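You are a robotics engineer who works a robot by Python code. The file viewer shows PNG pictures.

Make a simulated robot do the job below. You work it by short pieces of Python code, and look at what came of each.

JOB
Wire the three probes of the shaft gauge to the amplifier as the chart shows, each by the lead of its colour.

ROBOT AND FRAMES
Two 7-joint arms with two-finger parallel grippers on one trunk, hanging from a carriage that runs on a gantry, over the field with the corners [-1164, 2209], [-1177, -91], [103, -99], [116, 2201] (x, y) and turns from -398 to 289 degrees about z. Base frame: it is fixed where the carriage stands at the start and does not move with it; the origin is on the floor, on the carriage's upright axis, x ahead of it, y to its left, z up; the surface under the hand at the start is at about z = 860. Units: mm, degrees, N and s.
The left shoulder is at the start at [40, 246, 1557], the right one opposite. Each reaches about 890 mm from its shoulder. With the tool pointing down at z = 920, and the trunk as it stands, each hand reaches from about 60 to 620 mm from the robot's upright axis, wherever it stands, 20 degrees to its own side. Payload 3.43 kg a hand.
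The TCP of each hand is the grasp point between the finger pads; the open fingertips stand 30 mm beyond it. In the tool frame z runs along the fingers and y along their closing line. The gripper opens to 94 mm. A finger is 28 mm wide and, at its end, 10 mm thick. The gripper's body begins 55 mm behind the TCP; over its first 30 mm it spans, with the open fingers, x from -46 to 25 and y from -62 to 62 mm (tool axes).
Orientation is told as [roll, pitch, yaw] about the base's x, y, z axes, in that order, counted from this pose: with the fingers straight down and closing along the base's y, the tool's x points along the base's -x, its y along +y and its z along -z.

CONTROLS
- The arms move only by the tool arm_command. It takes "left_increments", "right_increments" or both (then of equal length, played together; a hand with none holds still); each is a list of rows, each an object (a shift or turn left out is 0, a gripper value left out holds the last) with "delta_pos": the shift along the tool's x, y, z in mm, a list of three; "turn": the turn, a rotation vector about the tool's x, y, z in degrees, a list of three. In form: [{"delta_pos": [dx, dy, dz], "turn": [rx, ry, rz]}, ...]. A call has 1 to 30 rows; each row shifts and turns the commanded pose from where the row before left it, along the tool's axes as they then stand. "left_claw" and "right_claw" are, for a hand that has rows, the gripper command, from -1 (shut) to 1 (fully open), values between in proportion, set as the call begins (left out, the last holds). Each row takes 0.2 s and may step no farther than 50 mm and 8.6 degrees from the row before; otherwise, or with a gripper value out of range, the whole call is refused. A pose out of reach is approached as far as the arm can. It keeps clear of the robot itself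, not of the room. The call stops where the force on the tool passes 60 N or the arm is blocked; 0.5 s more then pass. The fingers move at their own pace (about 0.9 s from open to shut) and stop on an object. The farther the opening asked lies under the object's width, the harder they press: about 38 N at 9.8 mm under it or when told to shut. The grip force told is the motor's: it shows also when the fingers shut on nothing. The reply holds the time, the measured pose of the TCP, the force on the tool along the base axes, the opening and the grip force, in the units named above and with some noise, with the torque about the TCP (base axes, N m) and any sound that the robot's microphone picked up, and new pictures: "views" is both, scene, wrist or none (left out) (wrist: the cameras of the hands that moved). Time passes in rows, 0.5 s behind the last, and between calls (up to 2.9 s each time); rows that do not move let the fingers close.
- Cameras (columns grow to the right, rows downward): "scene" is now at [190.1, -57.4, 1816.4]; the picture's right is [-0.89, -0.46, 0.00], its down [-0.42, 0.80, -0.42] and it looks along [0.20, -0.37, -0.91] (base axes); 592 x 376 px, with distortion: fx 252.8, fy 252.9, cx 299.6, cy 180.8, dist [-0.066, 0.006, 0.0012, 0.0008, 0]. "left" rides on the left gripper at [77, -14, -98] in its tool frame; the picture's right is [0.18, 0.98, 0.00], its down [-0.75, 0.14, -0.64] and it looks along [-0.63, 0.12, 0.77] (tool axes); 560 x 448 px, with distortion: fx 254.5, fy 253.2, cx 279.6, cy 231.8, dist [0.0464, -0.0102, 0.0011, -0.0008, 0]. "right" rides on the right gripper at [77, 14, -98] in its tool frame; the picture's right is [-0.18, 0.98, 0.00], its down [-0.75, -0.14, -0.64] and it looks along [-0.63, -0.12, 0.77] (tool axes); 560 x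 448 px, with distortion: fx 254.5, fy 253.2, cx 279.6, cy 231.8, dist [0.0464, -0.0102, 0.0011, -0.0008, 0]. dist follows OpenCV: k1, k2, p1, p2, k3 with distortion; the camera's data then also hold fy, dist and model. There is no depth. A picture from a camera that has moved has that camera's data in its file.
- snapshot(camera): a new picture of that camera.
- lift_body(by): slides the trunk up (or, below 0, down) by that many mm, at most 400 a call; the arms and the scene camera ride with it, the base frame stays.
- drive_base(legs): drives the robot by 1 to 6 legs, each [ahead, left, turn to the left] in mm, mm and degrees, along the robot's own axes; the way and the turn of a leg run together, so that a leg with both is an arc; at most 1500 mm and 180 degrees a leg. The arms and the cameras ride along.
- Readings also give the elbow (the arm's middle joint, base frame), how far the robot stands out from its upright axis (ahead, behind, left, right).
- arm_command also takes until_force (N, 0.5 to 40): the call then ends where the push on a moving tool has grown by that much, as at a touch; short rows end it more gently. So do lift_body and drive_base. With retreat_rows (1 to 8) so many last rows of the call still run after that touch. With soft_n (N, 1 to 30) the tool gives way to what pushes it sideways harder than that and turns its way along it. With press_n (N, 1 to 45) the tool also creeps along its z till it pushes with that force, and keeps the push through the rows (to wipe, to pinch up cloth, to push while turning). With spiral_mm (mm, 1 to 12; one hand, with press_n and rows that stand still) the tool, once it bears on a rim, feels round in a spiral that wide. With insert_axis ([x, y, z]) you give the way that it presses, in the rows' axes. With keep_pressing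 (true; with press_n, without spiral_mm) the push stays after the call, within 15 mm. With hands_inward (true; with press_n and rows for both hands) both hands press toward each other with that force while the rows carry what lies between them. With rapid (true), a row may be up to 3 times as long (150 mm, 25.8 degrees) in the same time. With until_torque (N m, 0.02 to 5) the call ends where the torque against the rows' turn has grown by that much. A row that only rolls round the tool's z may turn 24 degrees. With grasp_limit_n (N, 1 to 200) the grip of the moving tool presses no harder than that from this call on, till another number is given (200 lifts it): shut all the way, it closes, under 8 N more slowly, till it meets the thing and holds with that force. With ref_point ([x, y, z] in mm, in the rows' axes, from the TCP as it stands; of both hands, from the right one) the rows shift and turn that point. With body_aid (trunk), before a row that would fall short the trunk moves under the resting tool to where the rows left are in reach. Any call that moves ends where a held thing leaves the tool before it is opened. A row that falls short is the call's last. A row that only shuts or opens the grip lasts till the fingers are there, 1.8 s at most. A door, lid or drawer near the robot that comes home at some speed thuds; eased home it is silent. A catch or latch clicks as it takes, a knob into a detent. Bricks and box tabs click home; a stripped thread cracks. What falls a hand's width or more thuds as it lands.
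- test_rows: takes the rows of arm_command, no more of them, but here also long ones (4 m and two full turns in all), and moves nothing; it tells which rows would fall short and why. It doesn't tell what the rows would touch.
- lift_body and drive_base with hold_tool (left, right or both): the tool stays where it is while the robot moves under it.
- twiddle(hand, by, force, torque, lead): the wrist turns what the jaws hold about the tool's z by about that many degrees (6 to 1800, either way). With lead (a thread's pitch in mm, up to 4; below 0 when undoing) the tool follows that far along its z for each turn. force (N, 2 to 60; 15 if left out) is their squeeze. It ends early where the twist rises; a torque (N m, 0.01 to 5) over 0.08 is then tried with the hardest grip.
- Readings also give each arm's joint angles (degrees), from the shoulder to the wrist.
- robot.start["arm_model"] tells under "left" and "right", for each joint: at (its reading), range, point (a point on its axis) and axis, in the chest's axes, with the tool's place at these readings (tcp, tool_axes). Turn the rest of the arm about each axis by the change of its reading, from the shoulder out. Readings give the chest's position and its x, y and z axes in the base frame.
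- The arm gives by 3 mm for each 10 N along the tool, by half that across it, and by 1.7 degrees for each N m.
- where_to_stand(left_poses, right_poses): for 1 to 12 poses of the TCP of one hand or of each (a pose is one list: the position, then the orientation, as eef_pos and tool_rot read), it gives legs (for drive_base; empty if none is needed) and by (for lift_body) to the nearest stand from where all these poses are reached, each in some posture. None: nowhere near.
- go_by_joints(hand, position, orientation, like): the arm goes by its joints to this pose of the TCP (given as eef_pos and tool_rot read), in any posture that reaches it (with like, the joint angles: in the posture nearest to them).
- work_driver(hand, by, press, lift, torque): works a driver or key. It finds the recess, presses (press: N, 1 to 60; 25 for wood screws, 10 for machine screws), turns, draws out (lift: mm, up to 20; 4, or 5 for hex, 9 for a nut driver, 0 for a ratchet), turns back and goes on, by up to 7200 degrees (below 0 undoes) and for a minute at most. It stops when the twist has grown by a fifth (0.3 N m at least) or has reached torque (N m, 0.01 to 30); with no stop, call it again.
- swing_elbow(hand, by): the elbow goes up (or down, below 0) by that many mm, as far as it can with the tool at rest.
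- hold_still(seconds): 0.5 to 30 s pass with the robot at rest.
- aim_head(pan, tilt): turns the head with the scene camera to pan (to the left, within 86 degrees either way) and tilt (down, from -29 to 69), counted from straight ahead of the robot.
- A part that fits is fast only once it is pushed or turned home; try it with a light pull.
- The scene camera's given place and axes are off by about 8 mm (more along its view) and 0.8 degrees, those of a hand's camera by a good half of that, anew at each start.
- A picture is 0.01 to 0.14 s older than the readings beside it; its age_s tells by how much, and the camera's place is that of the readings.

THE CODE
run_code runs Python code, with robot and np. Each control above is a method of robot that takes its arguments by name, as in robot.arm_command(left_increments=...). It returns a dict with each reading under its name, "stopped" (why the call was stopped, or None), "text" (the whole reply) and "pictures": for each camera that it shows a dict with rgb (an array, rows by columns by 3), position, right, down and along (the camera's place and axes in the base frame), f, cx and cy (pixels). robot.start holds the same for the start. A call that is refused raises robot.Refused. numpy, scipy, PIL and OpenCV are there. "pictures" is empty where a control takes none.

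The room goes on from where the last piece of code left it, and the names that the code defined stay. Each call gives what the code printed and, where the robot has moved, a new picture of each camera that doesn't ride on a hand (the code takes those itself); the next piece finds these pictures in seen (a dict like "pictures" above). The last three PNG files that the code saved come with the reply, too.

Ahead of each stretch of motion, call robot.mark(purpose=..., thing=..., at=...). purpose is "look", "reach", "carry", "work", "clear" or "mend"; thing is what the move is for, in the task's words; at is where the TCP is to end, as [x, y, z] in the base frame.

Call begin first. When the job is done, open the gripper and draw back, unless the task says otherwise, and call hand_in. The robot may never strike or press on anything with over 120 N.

Request:
begin()

```text
The code runs in /workdir/runs/start0.
t: 0.0
left_eef_pos: [532.2, -8.4, 1220.7]
left_tool_rot: [0.1, 0.0, 0.0]
left_force: [-0.3, -0.4, 0.7]
left_torque: [-0.03, 0.05, -0.06]
left_grip_width: 93.9
left_finger_force: 0.1
left_joint angles: [31.5, -12.6, -28.1, 80.5, 11.4, -114.3, 19.8]
left_elbow: [234.7, 157.9, 1292.1]
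right_eef_pos: [324.5, -492.9, 1208.5]
right_tool_rot: [0.0, 0.0, 0.0]
right_force: [-0.4, 0.6, 0.1]
right_torque: [-0.03, -0.02, -0.01]
right_grip_width: 93.9
right_finger_force: 0.0
right_joint angles: [-20.6, 108.7, -10.7, 116.6, -53.7, 2.2, 119.1]
right_elbow: [105.3, -568.3, 1645.5]
trunk travel left (down, up): [-710.0, 71.0]
robot x, y, heading: [-1.0, -1.3, -0.2]
stands out: [582.0, 94.0, 315.0, 646.0]
chest position: [-0.8, -0.1, 1557.2]
chest axes: [[1.0, 0.0, 0.0], [0.0, 1.0, 0.0], [0.0, 0.0, 1.0]]
head pan, tilt: [-62.3, 65.2]
at 0 s; pictures: scene
```

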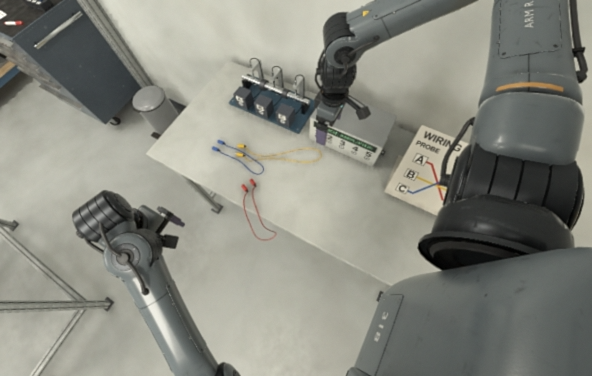

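```python
from PIL import Image
import cv2, json
print(robot.start.keys())
print(robot.start['text'])
print(robot.start['arm_model'])
def save(p,name,s=2):
    im=Image.fromarray(p['rgb']); im=im.resize((im.width*s,im.height*s),Image.LANCZOS); im.save(name)
P={}
for c in ['scene','left','right']:
    r=robot.snapshot(camera=c)
    p=r['pictures'][c]; P[c]=p
    print(c,{k:v for k,v in p.items() if k!='rgb'})
    save(p,c+'0.png',3 if c=='scene' else 2)
```

```text
dict_keys(['stopped', 'text', 't', 'left_eef_pos', 'left_tool_rot', 'left_force', 'left_torque', 'left_grip_width', 'left_finger_force', 'left_joint angles', 'left_elbow', 'right_eef_pos', 'right_tool_rot', 'right_force', 'right_torque', 'right_grip_width', 'right_finger_force', 'right_joint angles', 'right_elbow', 'trunk travel left (down, up)', 'robot x, y, heading', 'stands out', 'chest position', 'chest axes', 'head pan, tilt', 'pictures', 'arm_model'])
t: 0.0
left_eef_pos: [532.2, -8.4, 1220.7]
left_tool_rot: [0.1, 0.0, 0.0]
left_force: [-0.3, -0.4, 0.7]
left_torque: [-0.03, 0.05, -0.06]
left_grip_width: 93.9
left_finger_force: 0.1
left_joint angles: [31.5, -12.6, -28.1, 80.5, 11.4, -114.3, 19.8]
left_elbow: [234.7, 157.9, 1292.1]
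right_eef_pos: [324.5, -492.9, 1208.5]
right_tool_rot: [0.0, 0.0, 0.0]
right_force: [-0.4, 0.6, 0.1]
right_torque: [-0.03, -0.02, -0.01]
right_grip_width: 93.9
right_finger_force: 0.0
right_joint angles: [-20.6, 108.7, -10.7, 116.6, -53.7, 2.2, 119.1]
right_elbow: [105.3, -568.3, 1645.5]
trunk travel left (down, up): [-710.0, 71.0]
robot x, y, heading: [-1.0, -1.3, -0.2]
stands out: [582.0, 94.0, 315.0, 646.0]
chest position: [-0.8, -0.1, 1557.2]
chest axes: [[1.0, 0.0, 0.0], [0.0, 1.0, 0.0], [0.0, 0.0, 1.0]]
head pan, tilt: [-62.3, 65.2]
{'left': {'at': [31.49, -12.57, -28.06, 80.52, 11.44, -114.29, 19.77], 'range': [[-66.0, 170.0], [-23.0, 147.0], [-147.0, 147.0], [2.0, 144.0], [-84.0, 84.0], [-115.0, 115.0], [-172.0, 172.0]], 'point': [[40.0, 173.2, 0.0], [40.0, 246.2, 0.0], [91.8, 224.1, -84.6], [234.6, 158.1, -264.8], [465.6, 15.5, -179.1], [532.7, -8.6, -146.9], [532.7, -8.6, -201.9]], 'axis': [[0.0, -1.0, 0.0], [0.8528, 0.0, 0.5223], [-0.5098, 0.2176, 0.8323], [-0.5014, -0.8613, -0.0819], [-0.3877, 0.139, 0.9112], [-0.3381, -0.9411, -0.0002], [-0.0007, 0.0, 1.0]], 'slides': [False, False, False, False, False, False, False], 'tcp': [532.8, -8.6, -336.9], 'tool_axes': [[-1.0, -0.0003, -0.0007], [-0.0003, 1.0, 0.0], [0.0007, 0.0, -1.0]]}, 'right': {'at': [-20.65, 108.69, -10.7, 116.63, -53.72, 2.23, 119.08], 'range': [[-66.0, 170.0], [-23.0, 147.0], [-147.0, 147.0], [2.0, 144.0], [-84.0, 84.0], [-115.0, 115.0], [-172.0, 172.0]], 'point': [[40.0, -173.2, 0.0], [40.0, -246.2, 0.0], [51.5, -342.5, 30.5], [105.1, -569.0, 85.6], [322.9, -491.1, -80.5], [324.4, -493.8, -158.6], [324.4, -493.8, -213.6]], 'axis': [[0.0, -1.0, 0.0], [-0.9358, 0.0, 0.3526], [0.113, -0.9473, 0.2999], [0.5019, 0.3149, 0.8056], [0.4854, -0.8734, 0.039], [0.8741, 0.4858, 0.0], [0.0, 0.0, -1.0]], 'slides':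 [False, False, False, False, False, False, False], 'tcp': [324.4, -493.8, -348.6], 'tool_axes': [[-1.0, 0.0002, 0.0], [0.0002, 1.0, 0.0], [0.0, 0.0, -1.0]]}}
scene {'position': array([ 190.1,  -57.4, 1816.4]), 'right': array([-0.8854, -0.4648,  0.    ]), 'down': array([-0.4219,  0.8037, -0.4196]), 'along': array([ 0.1951, -0.3715, -0.9077]), 'f': 252.8, 'cx': 299.6, 'cy': 180.8, 'fy': 252.9, 'dist': array([-0.066 ,  0.006 ,  0.0012,  0.0008,  0.    ]), 'model': 'radial', 'age_s': 0.036}
left {'position': array([ 455.7,  -22.4, 1317.7]), 'right': array([-1.851e-01,  9.828e-01,  1.000e-04]), 'down': array([0.7531, 0.1417, 0.6424]), 'along': array([ 0.6313,  0.119 , -0.7664]), 'f': 254.5, 'cx': 279.6, 'cy': 231.8, 'fy': 253.2, 'dist': array([ 0.0464, -0.0102,  0.0011, -0.0008,  0.    ]), 'model': 'radial', 'age_s': 0.041}
right {'position': array([ 248.1, -479.3, 1306.1]), 'right': array([1.841e-01, 9.829e-01, 6.000e-04]), 'down': array([ 0.7543, -0.1416,  0.6411]), 'along': array([ 0.6303, -0.1176, -0.7674]), 'f': 254.5, 'cx': 279.6, 'cy': 231.8, 'fy': 253.2, 'dist': array([ 0.0464, -0.0102,  0.0011, -0.0008,  0.    ]), 'model': 'radial', 'age_s': 0.043}
at 0 s; pictures: scene0.png, left0.png, right0.png
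```

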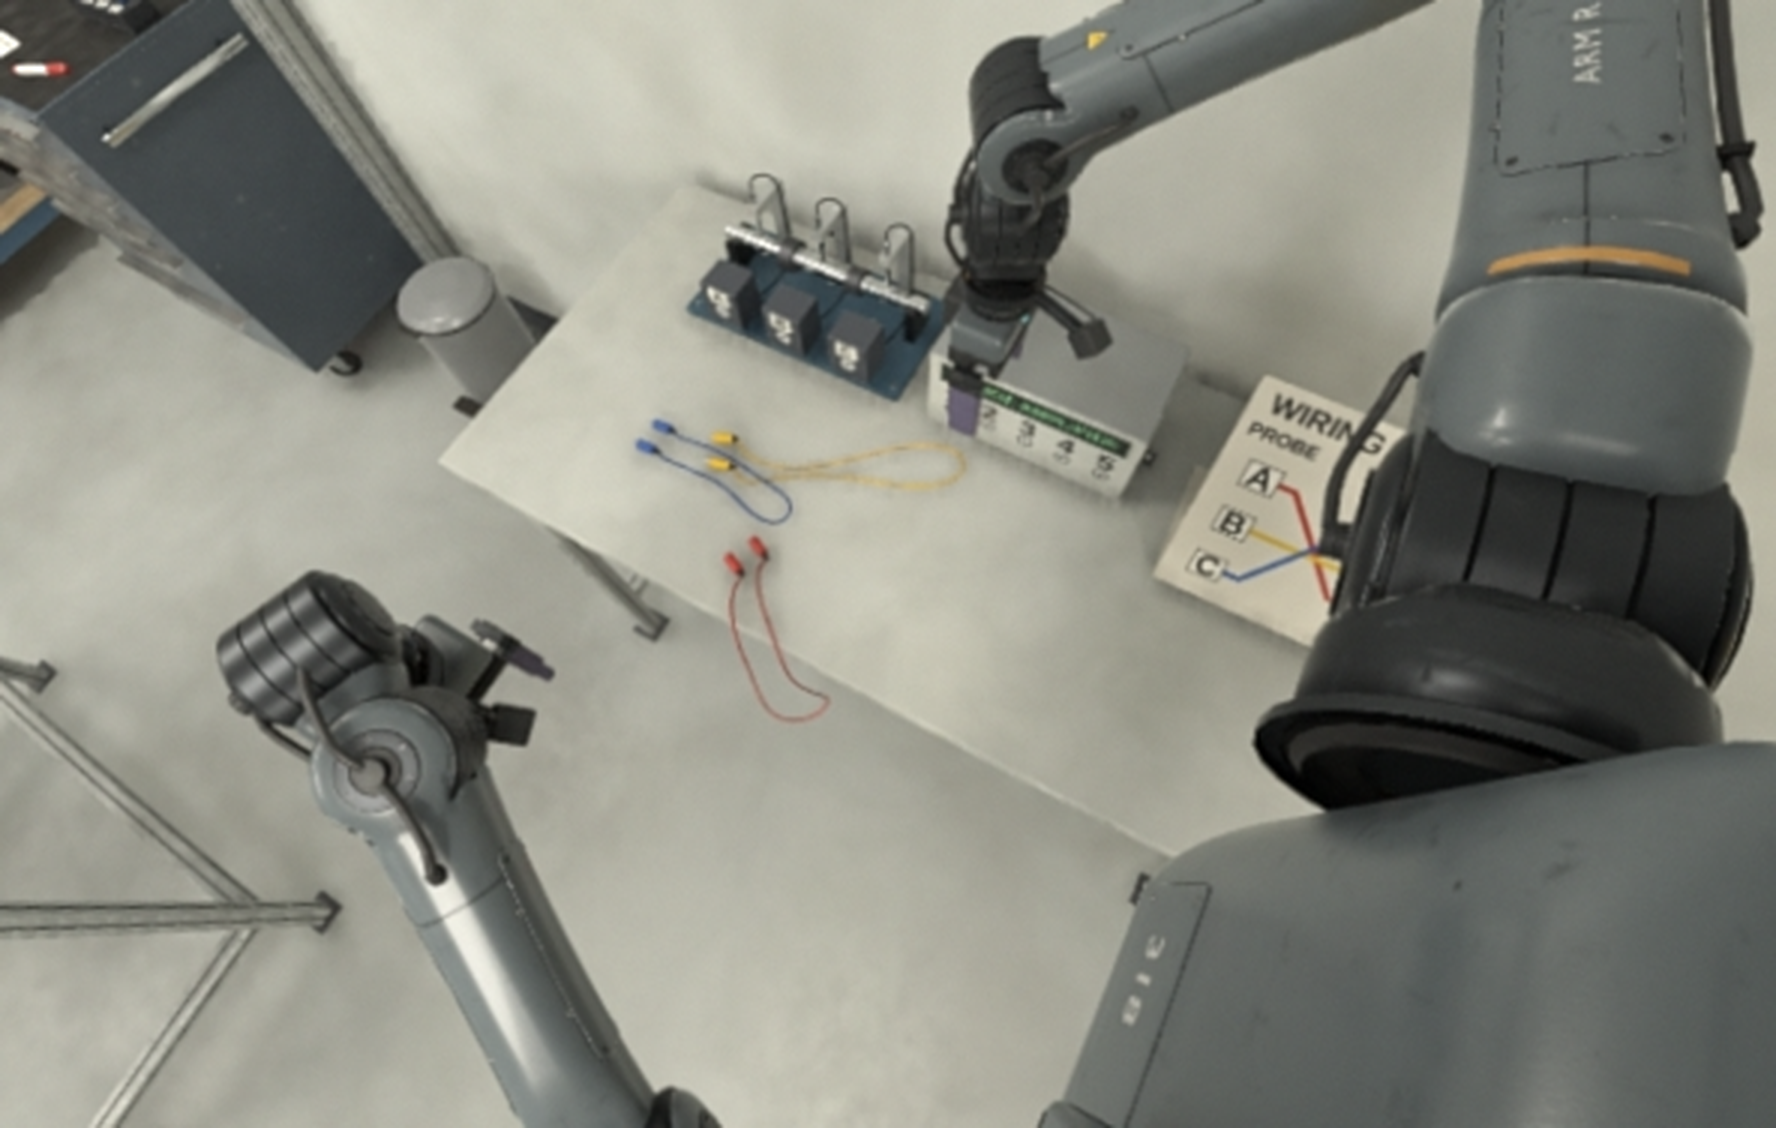

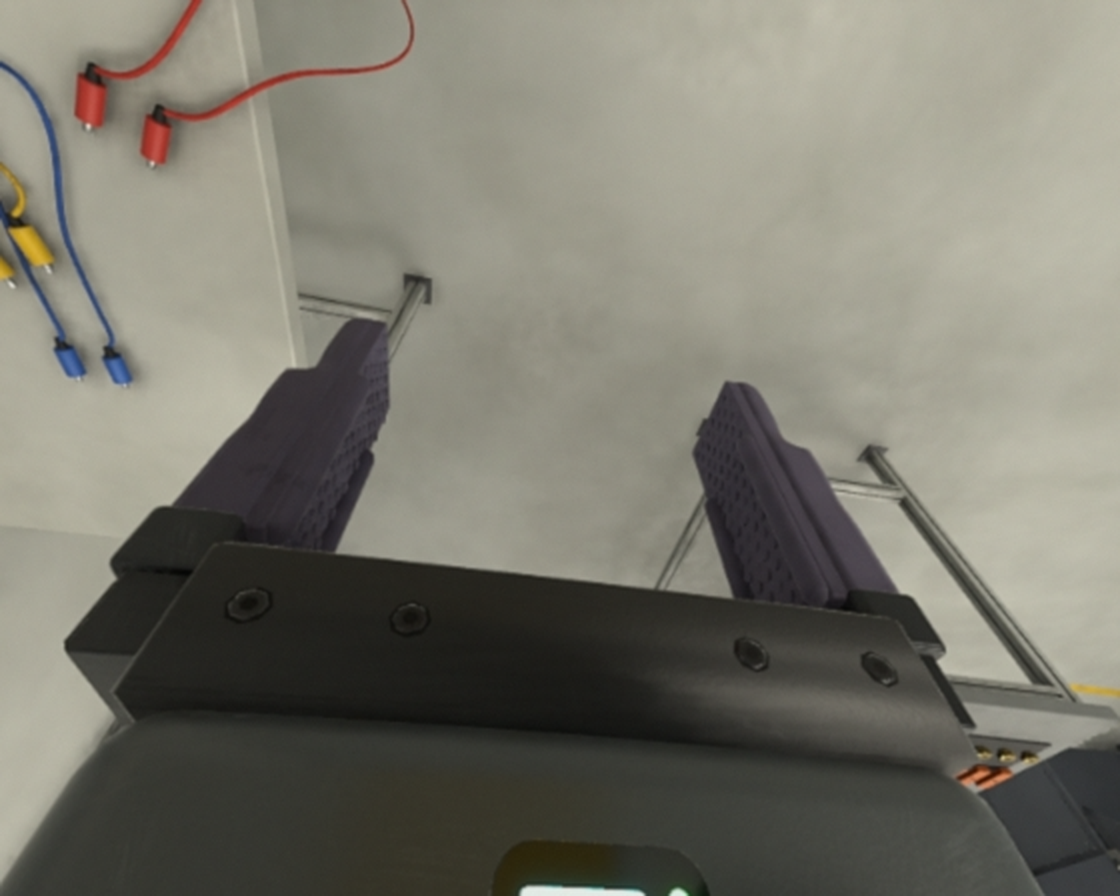

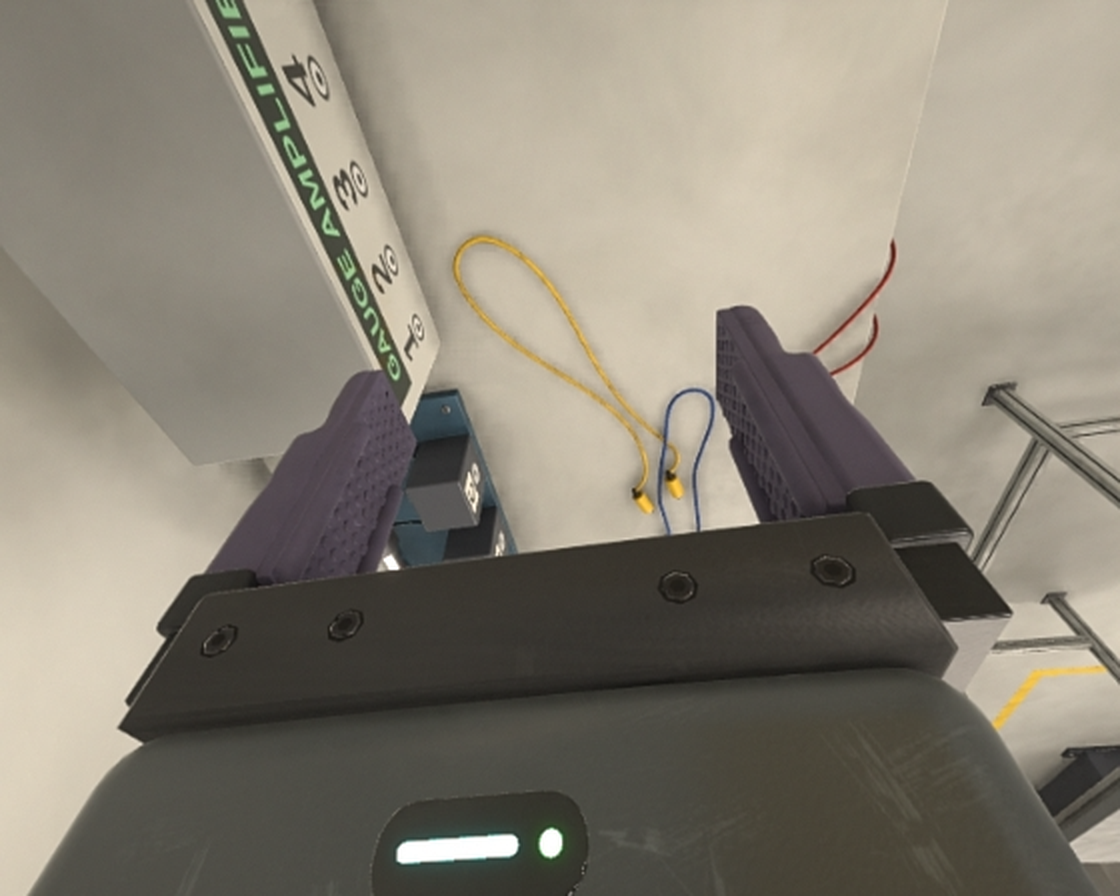

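```python
from scipy.spatial.transform import Rotation as Rot
np.set_printoptions(precision=1,suppress=True,linewidth=150)
def Kof(p): return np.array([[p['f'],0,p['cx']],[0,p['fy'],p['cy']],[0,0,1.]])
def Rof(p): return np.array([p['right'],p['down'],p['along']]).T
def ray(p,u,v):
    n=cv2.undistortPointsIter(np.array([[[u,v]]],float),Kof(p),np.array(p['dist'],float),None,None,(3,100,1e-9))[0,0]
    d=Rof(p)@np.array([n[0],n[1],1.]); return np.array(p['position'],float),d/np.linalg.norm(d)
def onz(p,u,v,z):
    o,d=ray(p,u,v); return o+d*(z-o[2])/d[2]
def proj(p,X):
    X=np.atleast_2d(np.array(X,float)); c=(X-p['position'])@Rof(p)
    return cv2.projectPoints(c,np.zeros(3),np.zeros(3),Kof(p),np.array(p['dist'],float))[0][:,0]
def tri(rs):
    A=np.zeros((3,3));b=np.zeros(3)
    for o,d in rs:
        M=np.eye(3)-np.outer(d,d);A+=M;b+=M@o
    X=np.linalg.solve(A,b)
    return X,[np.linalg.norm(np.cross(X-o,d)) for o,d in rs]
def S(u,v,s): return ((u+.5)/s-.5,(v+.5)/s-.5)
def crop(p,box,name,s=8,rgb=None):
    im=Image.fromarray(p['rgb'] if rgb is None else rgb).crop(box); im=im.resize((im.width*s,im.height*s),Image.BICUBIC); im.save(name)
def avg(c,n=6):
    ps=[robot.snapshot(camera=c)['pictures'][c] for i in range(n)]
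    p=dict(ps[-1]); p['rgb']=np.mean([q['rgb'].astype(float) for q in ps],0).round().astype(np.uint8)
    for k in ['position','right','down','along']: p[k]=np.mean([q[k] for q in ps],0)
    return p
s0=P['scene'];l0=P['left'];r0=P['right']
for n,(u,v) in dict(corner=(441,461),back=(692,184),edge=(1165,856),gaugeFL=(688,312),gaugeFR=(897,398),ampFL=(929,415),ampFR=(1117,498),chartFL=(1156,575),chartBL=(1266,377)).items():
    print(n,onz(s0,*S(u,v,3),860))
for n,a,b in [('r1',(757,547),(91,102)),('r2',(733,563),(155,140)),('y1',(718,464),(31,246)),('b1',(660,426),(69,361)),('b2',(645,445),(117,369))]:
    print(n,tri([ray(s0,*S(*a,3)),ray(l0,*S(*b,2))]))
for n,a,b in [('y1',(718,464),(674,487)),('y2',(722,438),(644,503)),('s2',(988,424),(389,261)),('s3',(1025,441),(357,180)),('s4',(1063,458),(316,76))]:
    print(n,tri([ray(s0,*S(*a,3)),ray(r0,*S(*b,2))]))
crop(s0,(200,45,400,185),'a.png',7)
crop(l0,(0,0,140,210),'b.png',6)
crop(r0,(130,0,380,290),'c.png',5)
```

```text
corner [1071.3 -249.1  860. ]
back [1069.6 -913.7  860. ]
edge [ -71.8 -233.9  860. ]
gaugeFL [ 898.3 -657.8  860. ]
gaugeFR [ 513.3 -663.7  860. ]
ampFL [ 456.  -658.5  860. ]
ampFR [ 152.9 -657.6  860. ]
chartFL [  62.3 -570.1  860. ]
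chartBL [  18.7 -974.   860. ]
r1 (array([ 567.1, -351.8,  852. ]), [np.float64(4.988455326091411), np.float64(4.988455326091474)])
r2 (array([ 583.9, -315.8,  850.5]), [np.float64(5.34534007160262), np.float64(5.345340071602466)])
y1 (array([ 689.4, -440.3,  851.6]), [np.float64(5.97589218175492), np.float64(5.975892181755101)])
b1 (array([ 808.5, -458.6,  846.9]), [np.float64(6.406205189193814), np.float64(6.406205189193735)])
b2 (array([ 815.5, -423.6,  837.7]), [np.float64(5.842603081770381), np.float64(5.8426030817703545)])
y1 (array([ 677.1, -427. ,  869.7]), [np.float64(10.204693900392693), np.float64(10.20469390039266)])
y2 (array([ 694.7, -464.5,  872.6]), [np.float64(10.938550395298359), np.float64(10.93855039529829)])
s2 (array([ 342.4, -607.6,  973.8]), [np.float64(6.559770393399725), np.float64(6.559770393399902)])
s3 (array([ 290.7, -599.4,  988.6]), [np.float64(2.20033121795834), np.float64(2.200331217958376)])
s4 (array([ 241.7, -600.7,  984.9]), [np.float64(1.8590004980844093), np.float64(1.8590004980844543)])
at 0 s; pictures: a.png, b.png, c.png
```

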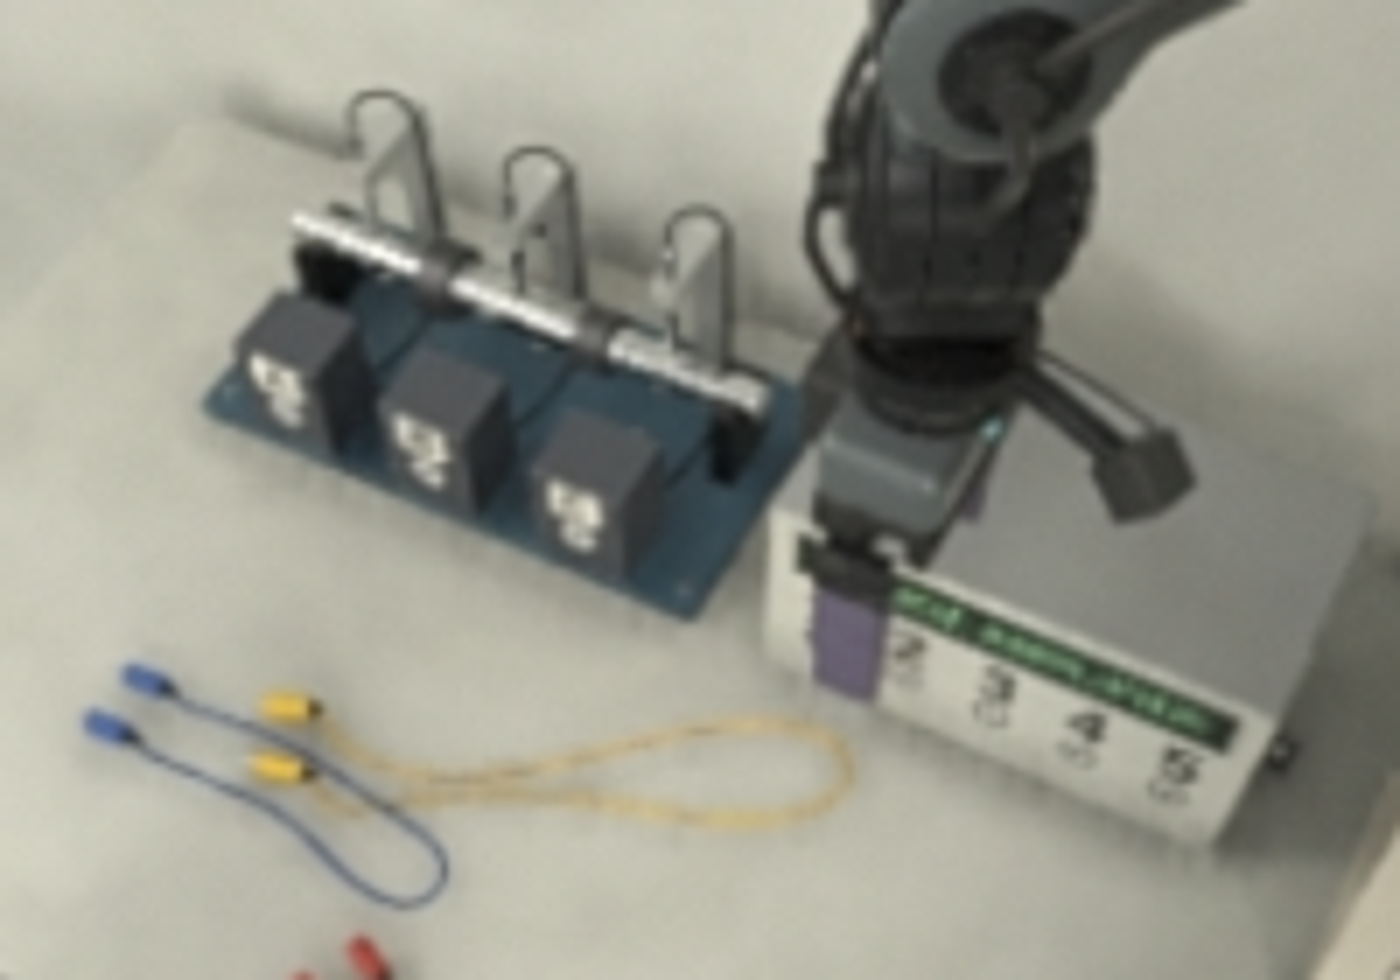

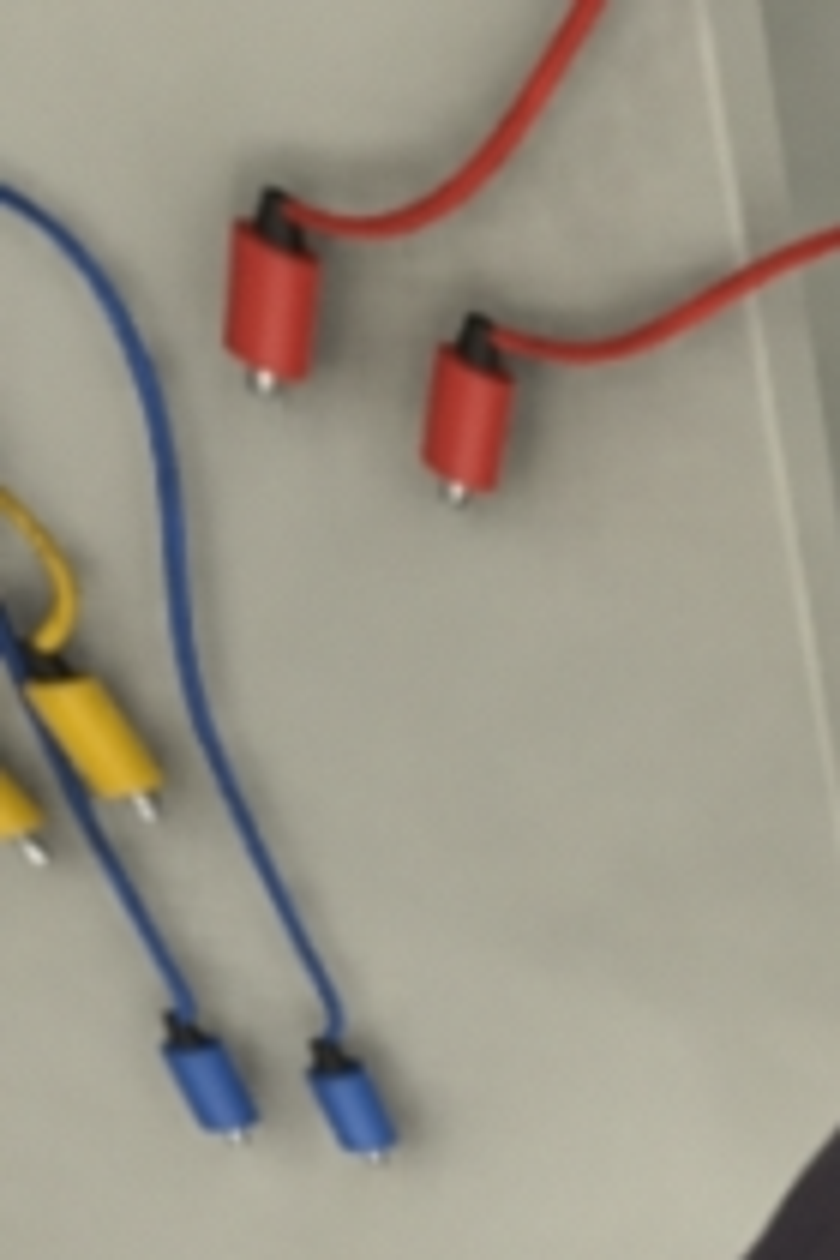

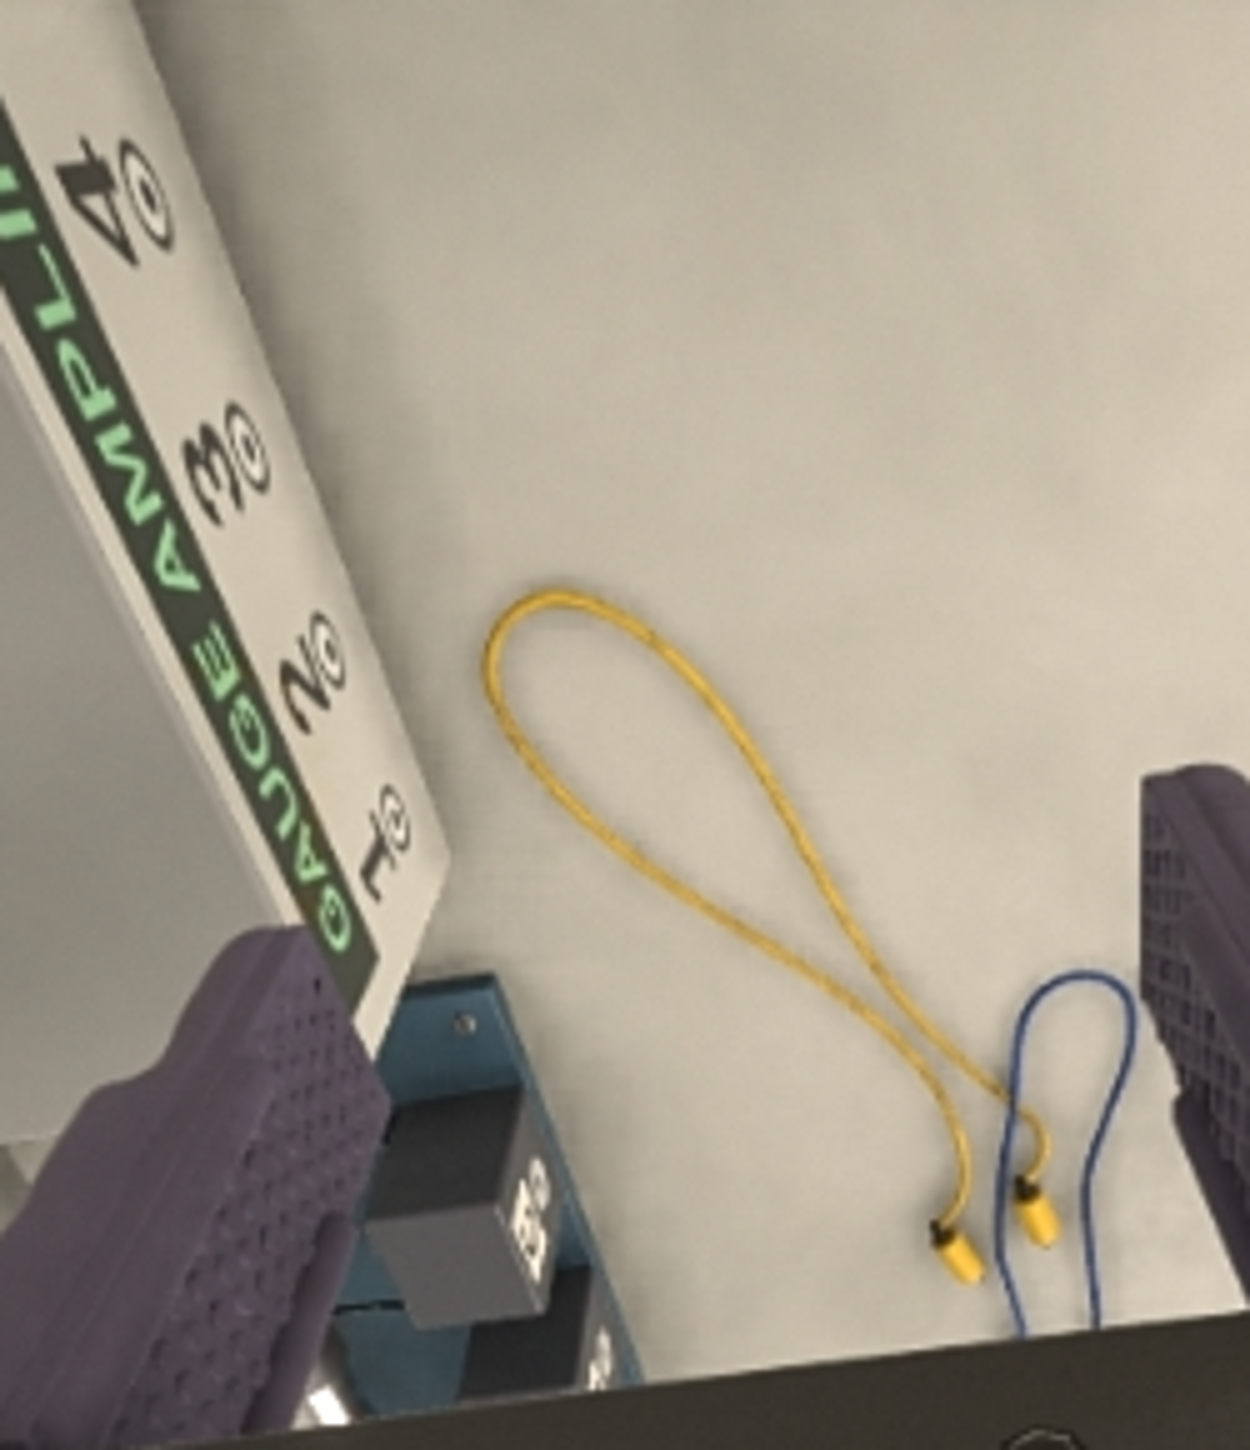

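```python
from scipy.optimize import least_squares
R0=np.diag([-1.,1,-1])
def Rtool(rpy): return Rot.from_euler('xyz',rpy,degrees=True).as_matrix()@R0
def rpyof(R): return Rot.from_matrix(R@R0.T).as_euler('xyz',degrees=True)
AM=robot.start['arm_model']
def fk(h,q):
    m=AM[h];R=np.eye(3);t=np.zeros(3);pts=[]
    for i in range(7):
        a=np.array(m['axis'][i]);a=a/np.linalg.norm(a);p=np.array(m['point'][i])
        pts.append(R@p+t)
        Ri=Rot.from_rotvec(a*np.radians(q[i]-m['at'][i])).as_matrix()
        t=R@(p-Ri@p)+t;R=R@Ri
    return R@np.array(m['tcp'])+t,R@np.array(m['tool_axes']).T,pts
def ik(h,pos,rpy,chest,head,q0):
    Rc=Rot.from_euler('z',head,degrees=True).as_matrix()
    p=Rc.T@(np.array(pos)-chest);Rt=Rc.T@Rtool(rpy);rg=np.array(AM[h]['range'])
    def f(q):
        a,b,_=fk(h,q);return np.r_[a-p,200*Rot.from_matrix(b@Rt.T).as_rotvec(),0.5*(q-rg.mean(1))/(rg[:,1]-rg[:,0])]
    s=least_squares(f,np.clip(q0,rg[:,0]+1,rg[:,1]-1),bounds=(rg[:,0],rg[:,1]))
    return s.x,np.linalg.norm(s.fun[:6]),Rc@fk(h,s.x)[2][3]+chest
poses={'blue':([800,-450,890],[0,-30,0]),'yel':([680,-450,890],[0,-30,25]),'red':([565,-320,890],[0,-30,-35]),'A':([835,-660,940],[0,-30,-90]),'B':([600,-660,940],[0,-30,-90]),'s1':([410,-630,940],[0,-30,-90]),'s5':([190,-630,940],[0,-30,-90]),'s5pre':([190,-540,1000],[0,-30,-90])}
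for head,z in [(-90,1300),(-100,1300),(-100,1350)]:
    print(head,z)
    for n,(p,r) in poses.items():
        q,e,el=ik('left',p,r,np.array([98,-93,z]),head,np.array([30,50,0,70,0,-40,0.]))
        print(' ',n,q,round(e,1),el)
print(robot.where_to_stand(left_poses=[list(p)+list(r) for p,r in poses.values()]))
# heights of amp and chart top
def ony(p,u,v,y):
    o,d=ray(p,u,v); return o+d*(y-o[1])/d[1]
print('amp top',ony(s0,*S(1143,445,3),-658),'sock',[ony(s0,*S(u,v,3),-658) for u,v in [(988,424),(1025,441),(1063,458),(1101,476)]])
print([ony(s0,200+(u+.5)/7-.5,45+(v+.5)/7-.5,-685) for u,v in [(285,412),(425,472),(577,537)]])
```

```text
-90 1300
  blue [ -2.6  27.7  30.   89.6  14.7 -86.5  46.6] 0.0 [ 515.6 -147.1 1006.4]
  yel [  -5.6   34.5    9.1   99.    19.5 -108.3   86. ] 0.0 [ 540.1 -136.7 1021.9]
  red [-38.5  -6.   30.1 137.4   3.  -74.4  27.6] 0.0 [ 324.7   56.4 1018. ]
  A [ 47.4  33.7  52.6  36.  -16.4 -72.5 -43.8] 0.0 [ 553.  -343.  1132.5]
  B [ 38.8  67.2 -43.6  84.8 -54.4 -19.5  89.1] 0.0 [ 648.2 -245.4 1196.6]
  s1 [ 46.6  58.1 -56.4 106.  -62.4 -39.  116.5] 0.0 [ 618.  -291.  1174.3]
  s5 [ 16.    8.8 -32.  105.7   5.7 -89.2  27.3] 0.0 [ 379.9 -251.5  983.1]
  s5pre [  15.3   18.4  -42.1  126.    14.4 -103.2   31.2] 0.0 [ 431.4 -242.   989.7]
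-100 1300
  blue [-10.8  22.9  47.4  93.6  16.1 -85.5  40.3] 0.0 [ 490.6 -166.2  998.4]
  yel [ -19.2   29.8   27.3  104.4   18.3 -107.1   84.4] 0.0 [ 523.2 -139.5 1019.8]
  red [ -2.3 -23.   55.9 137.2  84.  -77.1 -82.9] 10.5 [ 225.9 -160.6  977.6]
  A [ 38.1  36.6  69.5  47.3 -13.5 -79.5 -51.4] 0.0 [ 526.7 -377.6 1106.5]
  B [ 22.3  87.6 -43.6  94.6 -39.6 -10.9 101.3] 0.0 [ 660.  -267.7 1275.8]
  s1 [  4.2  -7.6  25.4 117.6   7.3 -89.2 -24.6] 0.0 [ 293.4 -221.8  965.4]
  s5 [  8.9  15.5 -24.6 113.9   9.8 -91.   27.2] 0.0 [ 396.6 -266.4  978.4]
  s5pre [   9.    27.3  -36.2  133.4   17.3 -104.6   35.2] 0.0 [ 457.5 -271.4  998.2]
-100 1350
  blue [ -9.6  21.   45.9  87.1  17.3 -78.1  40. ] 0.0 [ 478.9 -170.5 1042.4]
  yel [ -18.3   28.2   23.6   97.9   21.1 -100.2   84.5] 0.0 [ 513.2 -141.1 1063.1]
  red [-63.4  17.5  26.6 131.5  -6.5 -60.4  76.6] 0.0 [ 494.1   73.3 1182.1]
  A [ 35.8  39.   69.8  37.1 -16.  -70.6 -50. ] 0.0 [ 539.8 -365.7 1158. ]
  B [ 17.7  82.4 -42.8  89.7 -35.  -12.2  96.9] 0.0 [ 654.2 -274.3 1294.2]
  s1 [ 24.2  70.1 -45.3 110.  -47.4 -39.5 112.7] 0.0 [ 626.5 -303.9 1234.5]
  s5 [  6.3  16.3 -24.8 108.8   3.8 -83.3  34. ] 0.0 [ 403.6 -252.9 1026.3]
  s5pre [  4.2  28.2 -36.6 129.1  14.5 -95.8  38.8] 0.0 [ 466.7 -247.  1045.3]
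{'stopped': None, 'text': 'legs: [[99.6, -98.6, 0.0], [0.0, 0.0, -90.0]]\nby: -300.0', 'legs': [[99.6, -98.6, 0.0], [0.0, 0.0, -90.0]], 'by': -300.0, 'pictures': {}}
amp top [ 155.9 -658.   999.3] sock [array([ 362.4, -658. ,  901.8]), array([ 304. , -658. ,  899.4]), array([ 245.2, -658. ,  898.3]), array([ 186.7, -658. ,  895. ])]
[array([ 849.6, -685. ,  859.1]), array([ 733.7, -685. ,  857.9]), array([ 613.4, -685. ,  857.3])]
at 0 s; pictures: scene
```

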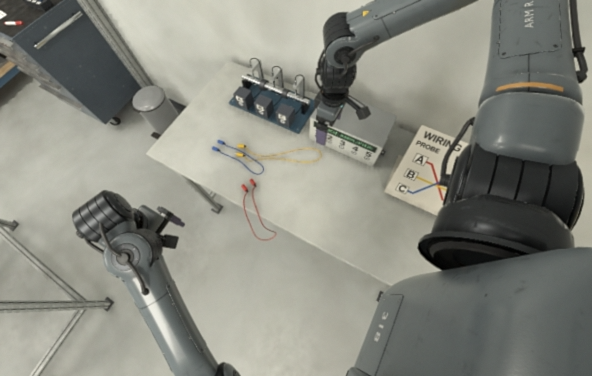

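```python
def leg(cur,goal):
    th=np.radians(goal[2]-cur[2]);h=np.radians(cur[2])
    d=np.array([[np.cos(h),np.sin(h)],[-np.sin(h),np.cos(h)]])@(np.array(goal[:2])-cur[:2])
    V=np.eye(2) if abs(th)<1e-6 else np.array([[np.sin(th),-(1-np.cos(th))],[1-np.cos(th),np.sin(th)]])/th
    v=np.linalg.solve(V,d);return [float(v[0]),float(v[1]),float(np.degrees(th))]
robot.mark(purpose="reach",thing="the leads on the bench: turn to face it",at=[466,-476,1220])
r=robot.drive_base(legs=[leg(np.array([-1,-1.3,-.2]),[95,-91,-45])])
print(r['text'])
s1=avg('scene');l1=avg('left');r1=avg('right')
save(s1,'a.png',3);save(l1,'b.png',2);save(r1,'c.png',2)
```

```text
t: 2.5
left_eef_pos: [469.8, -471.3, 1219.6]
left_tool_rot: [0.0, 0.1, -45.0]
left_force: [-0.2, 0.6, -0.3]
left_torque: [-0.02, 0.01, 0.0]
left_grip_width: 93.9
left_finger_force: 0.0
left_joint angles: [31.5, -12.6, -28.1, 80.5, 11.4, -114.3, 19.8]
left_elbow: [376.5, -145.8, 1292.7]
right_eef_pos: [-20.5, -668.0, 1207.7]
right_tool_rot: [-0.1, 0.0, -45.0]
right_force: [0.1, -0.8, 0.4]
right_torque: [-0.01, -0.02, 0.0]
right_grip_width: 93.9
right_finger_force: 0.0
right_joint angles: [-20.6, 108.7, -10.7, 116.6, -53.7, 2.2, 119.1]
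right_elbow: [-228.5, -567.5, 1643.9]
trunk travel left (down, up): [-710.0, 71.0]
robot x, y, heading: [99.3, -91.5, -44.9]
stands out: [582.0, 94.0, 315.0, 646.0]
chest position: [99.0, -89.0, 1556.9]
chest axes: [[0.7079, -0.7063, -0.0001], [0.7063, 0.7079, 0.0002], [-0.0001, -0.0002, 1.0]]
head pan, tilt: [-62.3, 65.2]
at 3 s; pictures: scene, a.png, b.png, c.png
```

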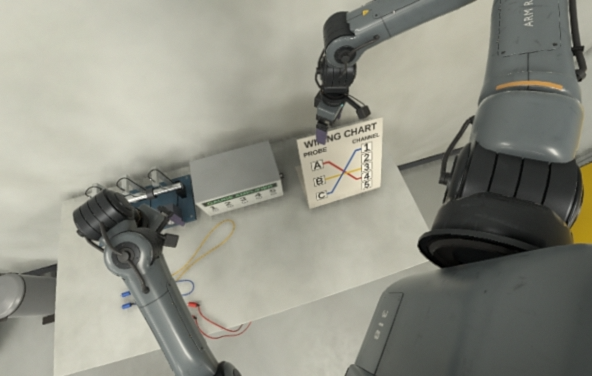

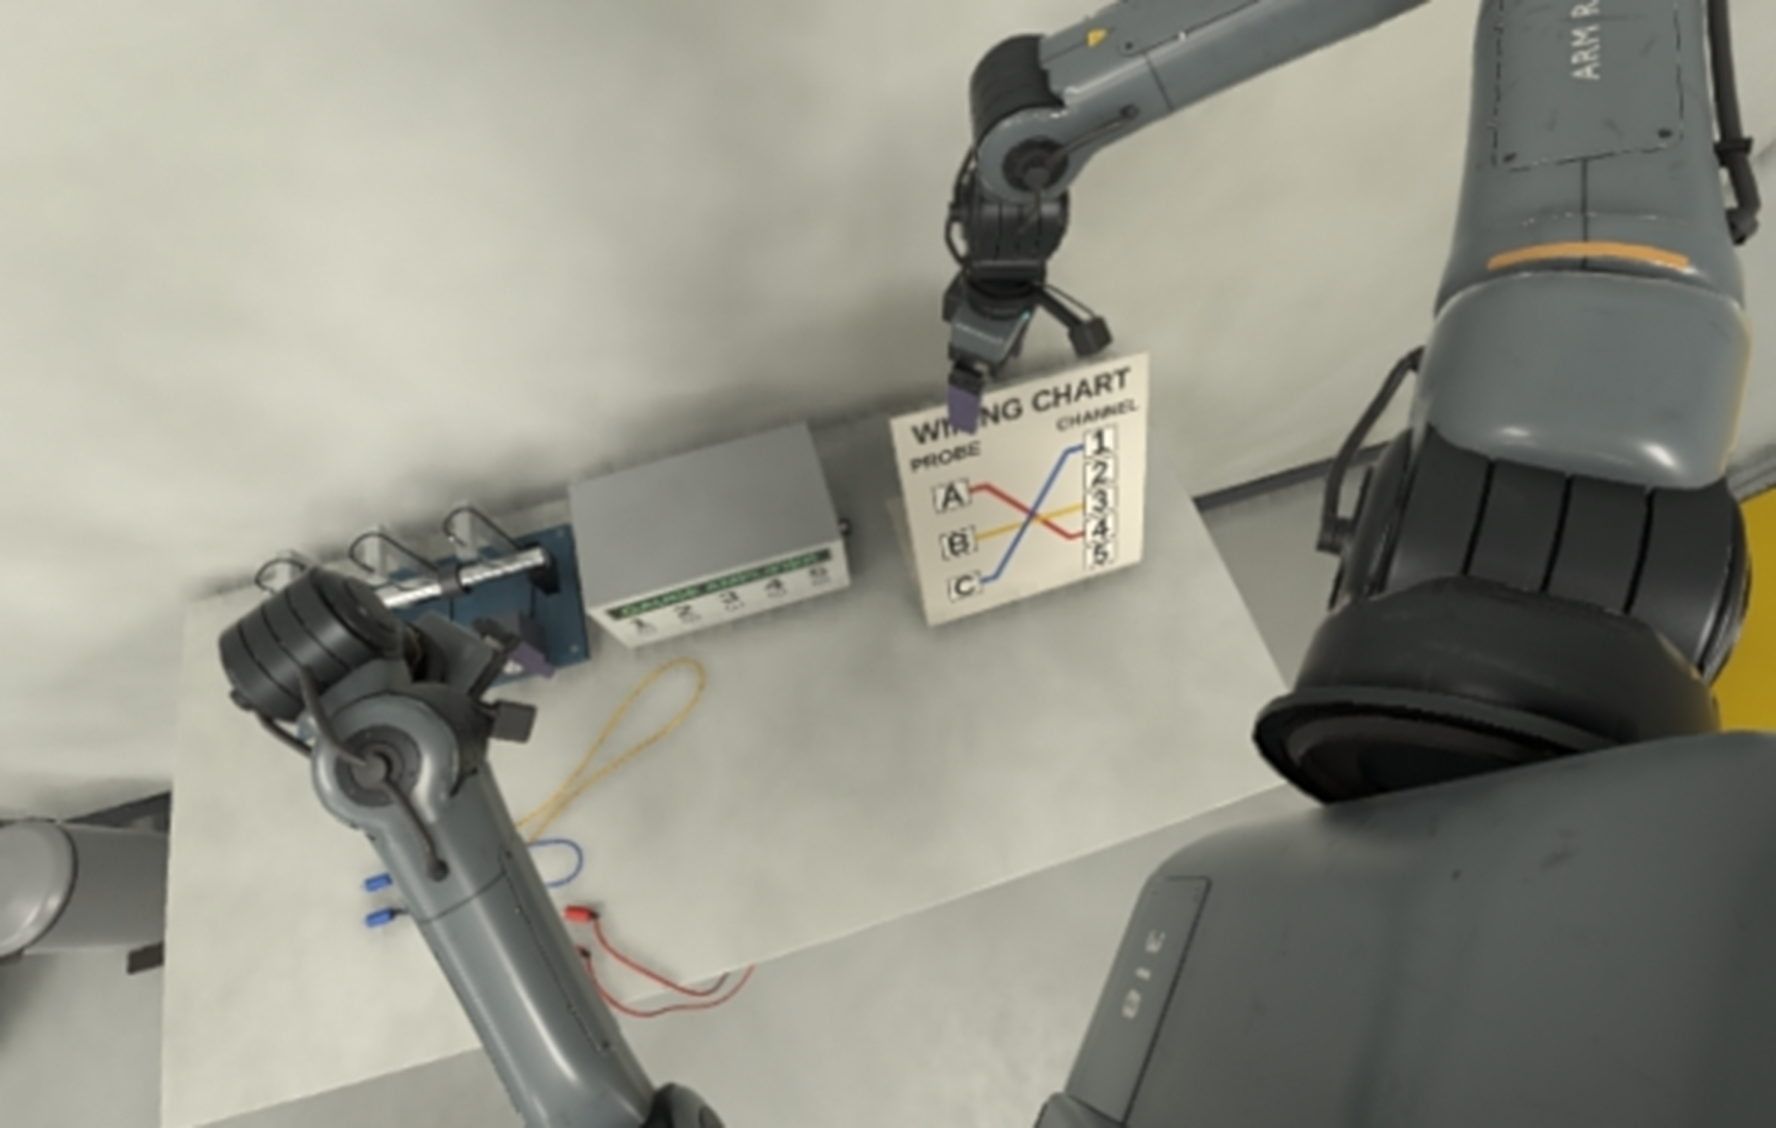

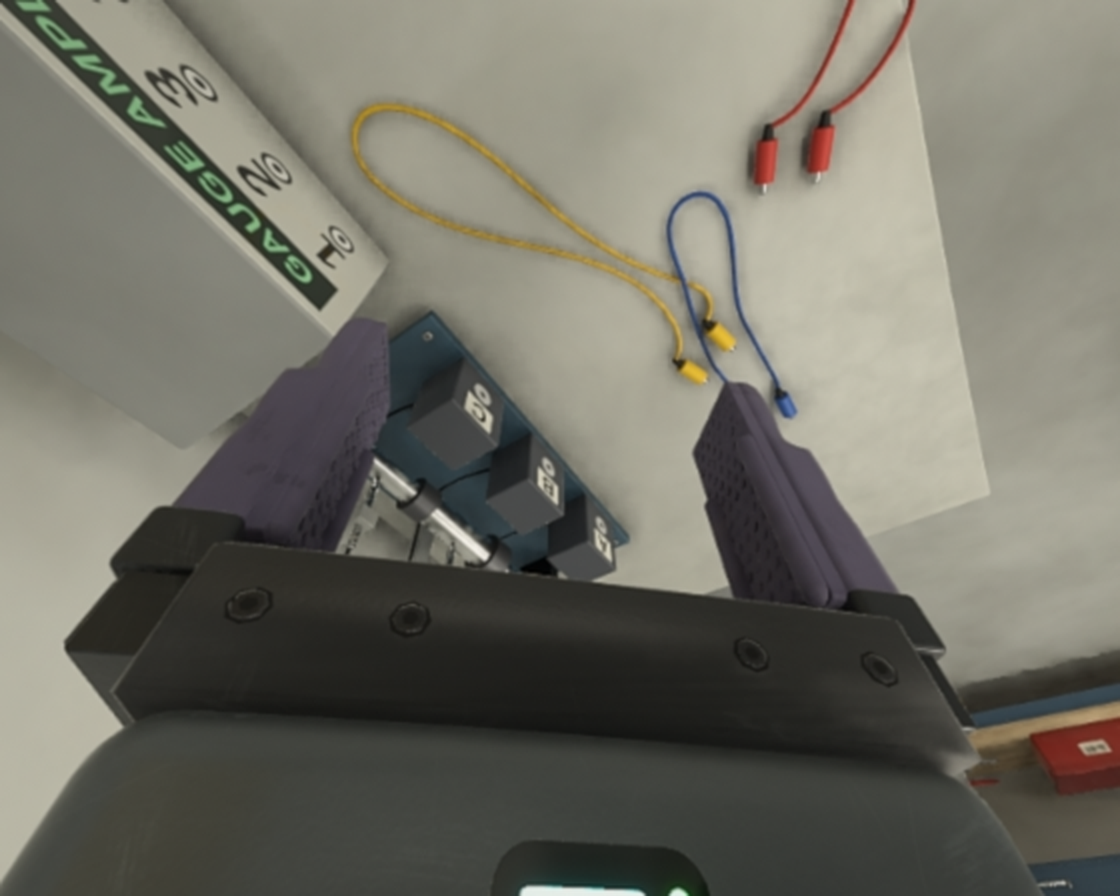

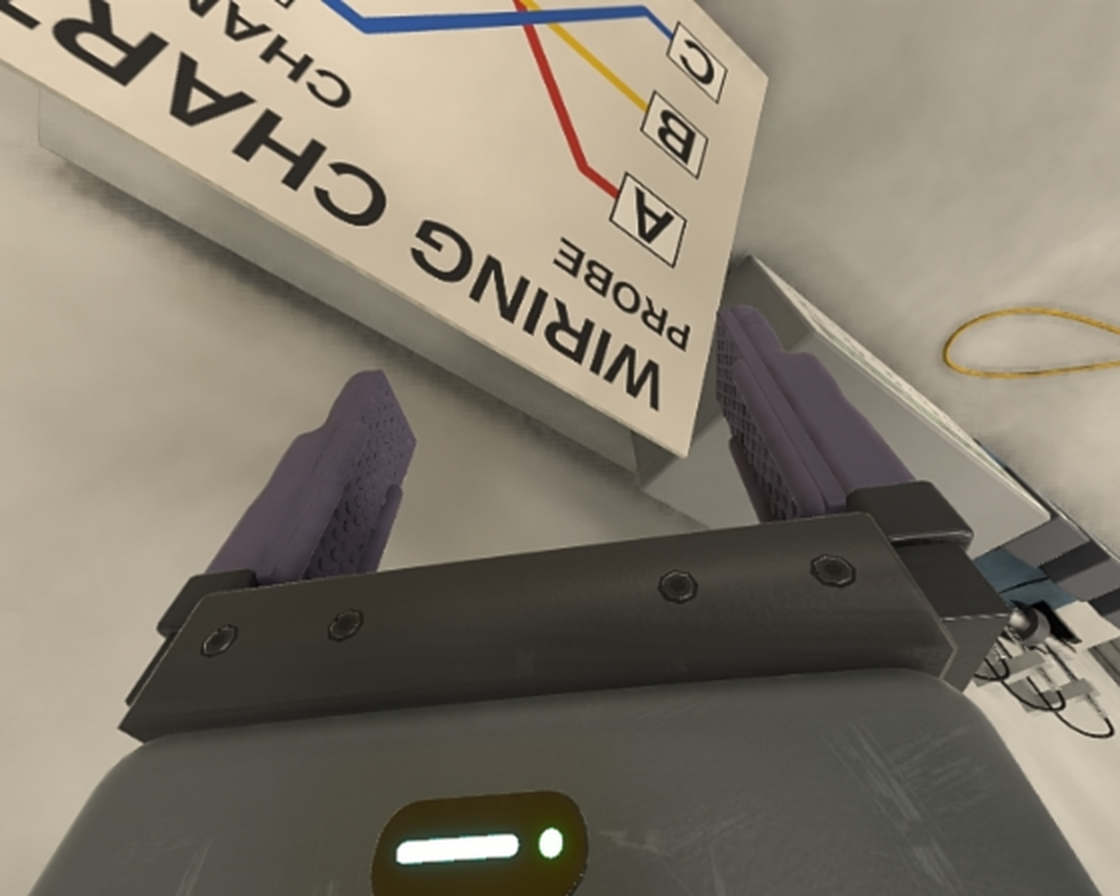

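```python
crop(s1,(290,110,390,215),'a.png',9)
crop(l1,(190,150,330,300),'b.png',8)
crop(l1,(325,50,435,220),'c.png',8)
print('red1 tip',tri([ray(l0,*S(264,390,6)),ray(l1,*S(763,193,2))]))
print('red2 tip',tri([ray(l0,*S(455,502,6)),ray(l1,*S(817,181,2))]))
print('red1 tail',tri([ray(l0,*S(276,198,6)),ray(l1,*S(769,127,2))]))
print('red2 tail',tri([ray(l0,*S(478,322,6)),ray(l1,*S(827,113,2))]))
print('y1',tri([ray(l0,*S(95,738,6)),ray(l1,*S(722,337,2)),ray(r0,*S(674,487,2))]))
print('b2',tri([ray(l0,*S(352,1112,6)),ray(l1,*S(786,406,2))]))
for n,a,b in [('s1',(340,240),(417,327)),('s2',(275,168),(389,260)),('s3',(198,83),(357,179))]:
    print(n,tri([ray(l1,*S(*a,2)),ray(r0,*S(*b,2))]))
print('ampcorner',tri([ray(l1,*S(388,260,2)),ray(r0,*S(440,343,2))]))
print('amptop',tri([ray(l1,*S(184,447,2)),ray(r0,*S(193,464,2))]))
print('gauge',tri([ray(l1,*S(428,337,2)),ray(r0,*S(446,409,2))]))
print('Csock',tri([ray(l1,*S(482,394,2)),ray(r0,*S(476,473,2))]))
print('chart top',tri([ray(s1,*S(891,420,3)),ray(r1,*S(686,457,2))]))
print('table right edge',onz(s1,*S(1285,685,3),860),onz(s1,*S(1195,503,3),860),'wall',onz(s1,*S(1250,495,3),0), 'yellow thing',onz(s1,*S(1745,500,3),0),onz(s1,*S(1715,730,3),0),onz(s1,*S(1715,730,3),900))
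```

```text
red1 tip (array([ 577.2, -348.8,  863.7]), [np.float64(1.0546781368255926), np.float64(1.0546781368253706)])
red2 tip (array([ 593.2, -311.8,  864.2]), [np.float64(1.3878026131626364), np.float64(1.3878026131626073)])
red1 tail (array([ 536.6, -330.7,  864.9]), [np.float64(0.6553801009488286), np.float64(0.655380100948876)])
red2 tail (array([ 552.3, -293.9,  865.1]), [np.float64(0.6863775663669144), np.float64(0.6863775663669578)])
y1 (array([ 673.3, -422.8,  864.9]), [np.float64(2.616321546950726), np.float64(0.43590348991796035), np.float64(2.8979927139299373)])
b2 (array([ 788. , -399.1,  864.7]), [np.float64(1.7854577048349114), np.float64(1.785457704834733)])
s1 (array([ 410. , -632.4,  903.3]), [np.float64(1.7291985470904818), np.float64(1.7291985470906244)])
s2 (array([ 353.9, -632.2,  904. ]), [np.float64(0.8320897905810799), np.float64(0.8320897905812924)])
s3 (array([ 298.8, -631.4,  904.5]), [np.float64(0.648946074511989), np.float64(0.6489460745122672)])
ampcorner (array([ 444. , -631. ,  865.2]), [np.float64(1.3263502403799412), np.float64(1.3263502403799419)])
amptop (array([ 444.8, -798.4, 1005. ]), [np.float64(1.1322843778524412), np.float64(1.1322843778521807)])
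gauge (array([ 512.9, -648.5,  871.5]), [np.float64(2.483299559388977), np.float64(2.4832995593890876)])
Csock (array([ 576. , -631.4,  903.7]), [np.float64(2.321747521841528), np.float64(2.3217475218416435)])
chart top (array([  64.5, -697.3, 1134.2]), [np.float64(8.779924834097693), np.float64(8.779924834097542)])
table right edge [-356.9 -344.7  860. ] [-363. -622.  860.] wall [-1022.1  -920.8     0. ] yellow thing [-2489.5  -463.9     0. ] [-1888.    48.     0.] [-857.1 -106.9  900. ]
at 3 s; pictures: a.png, b.png, c.png
```

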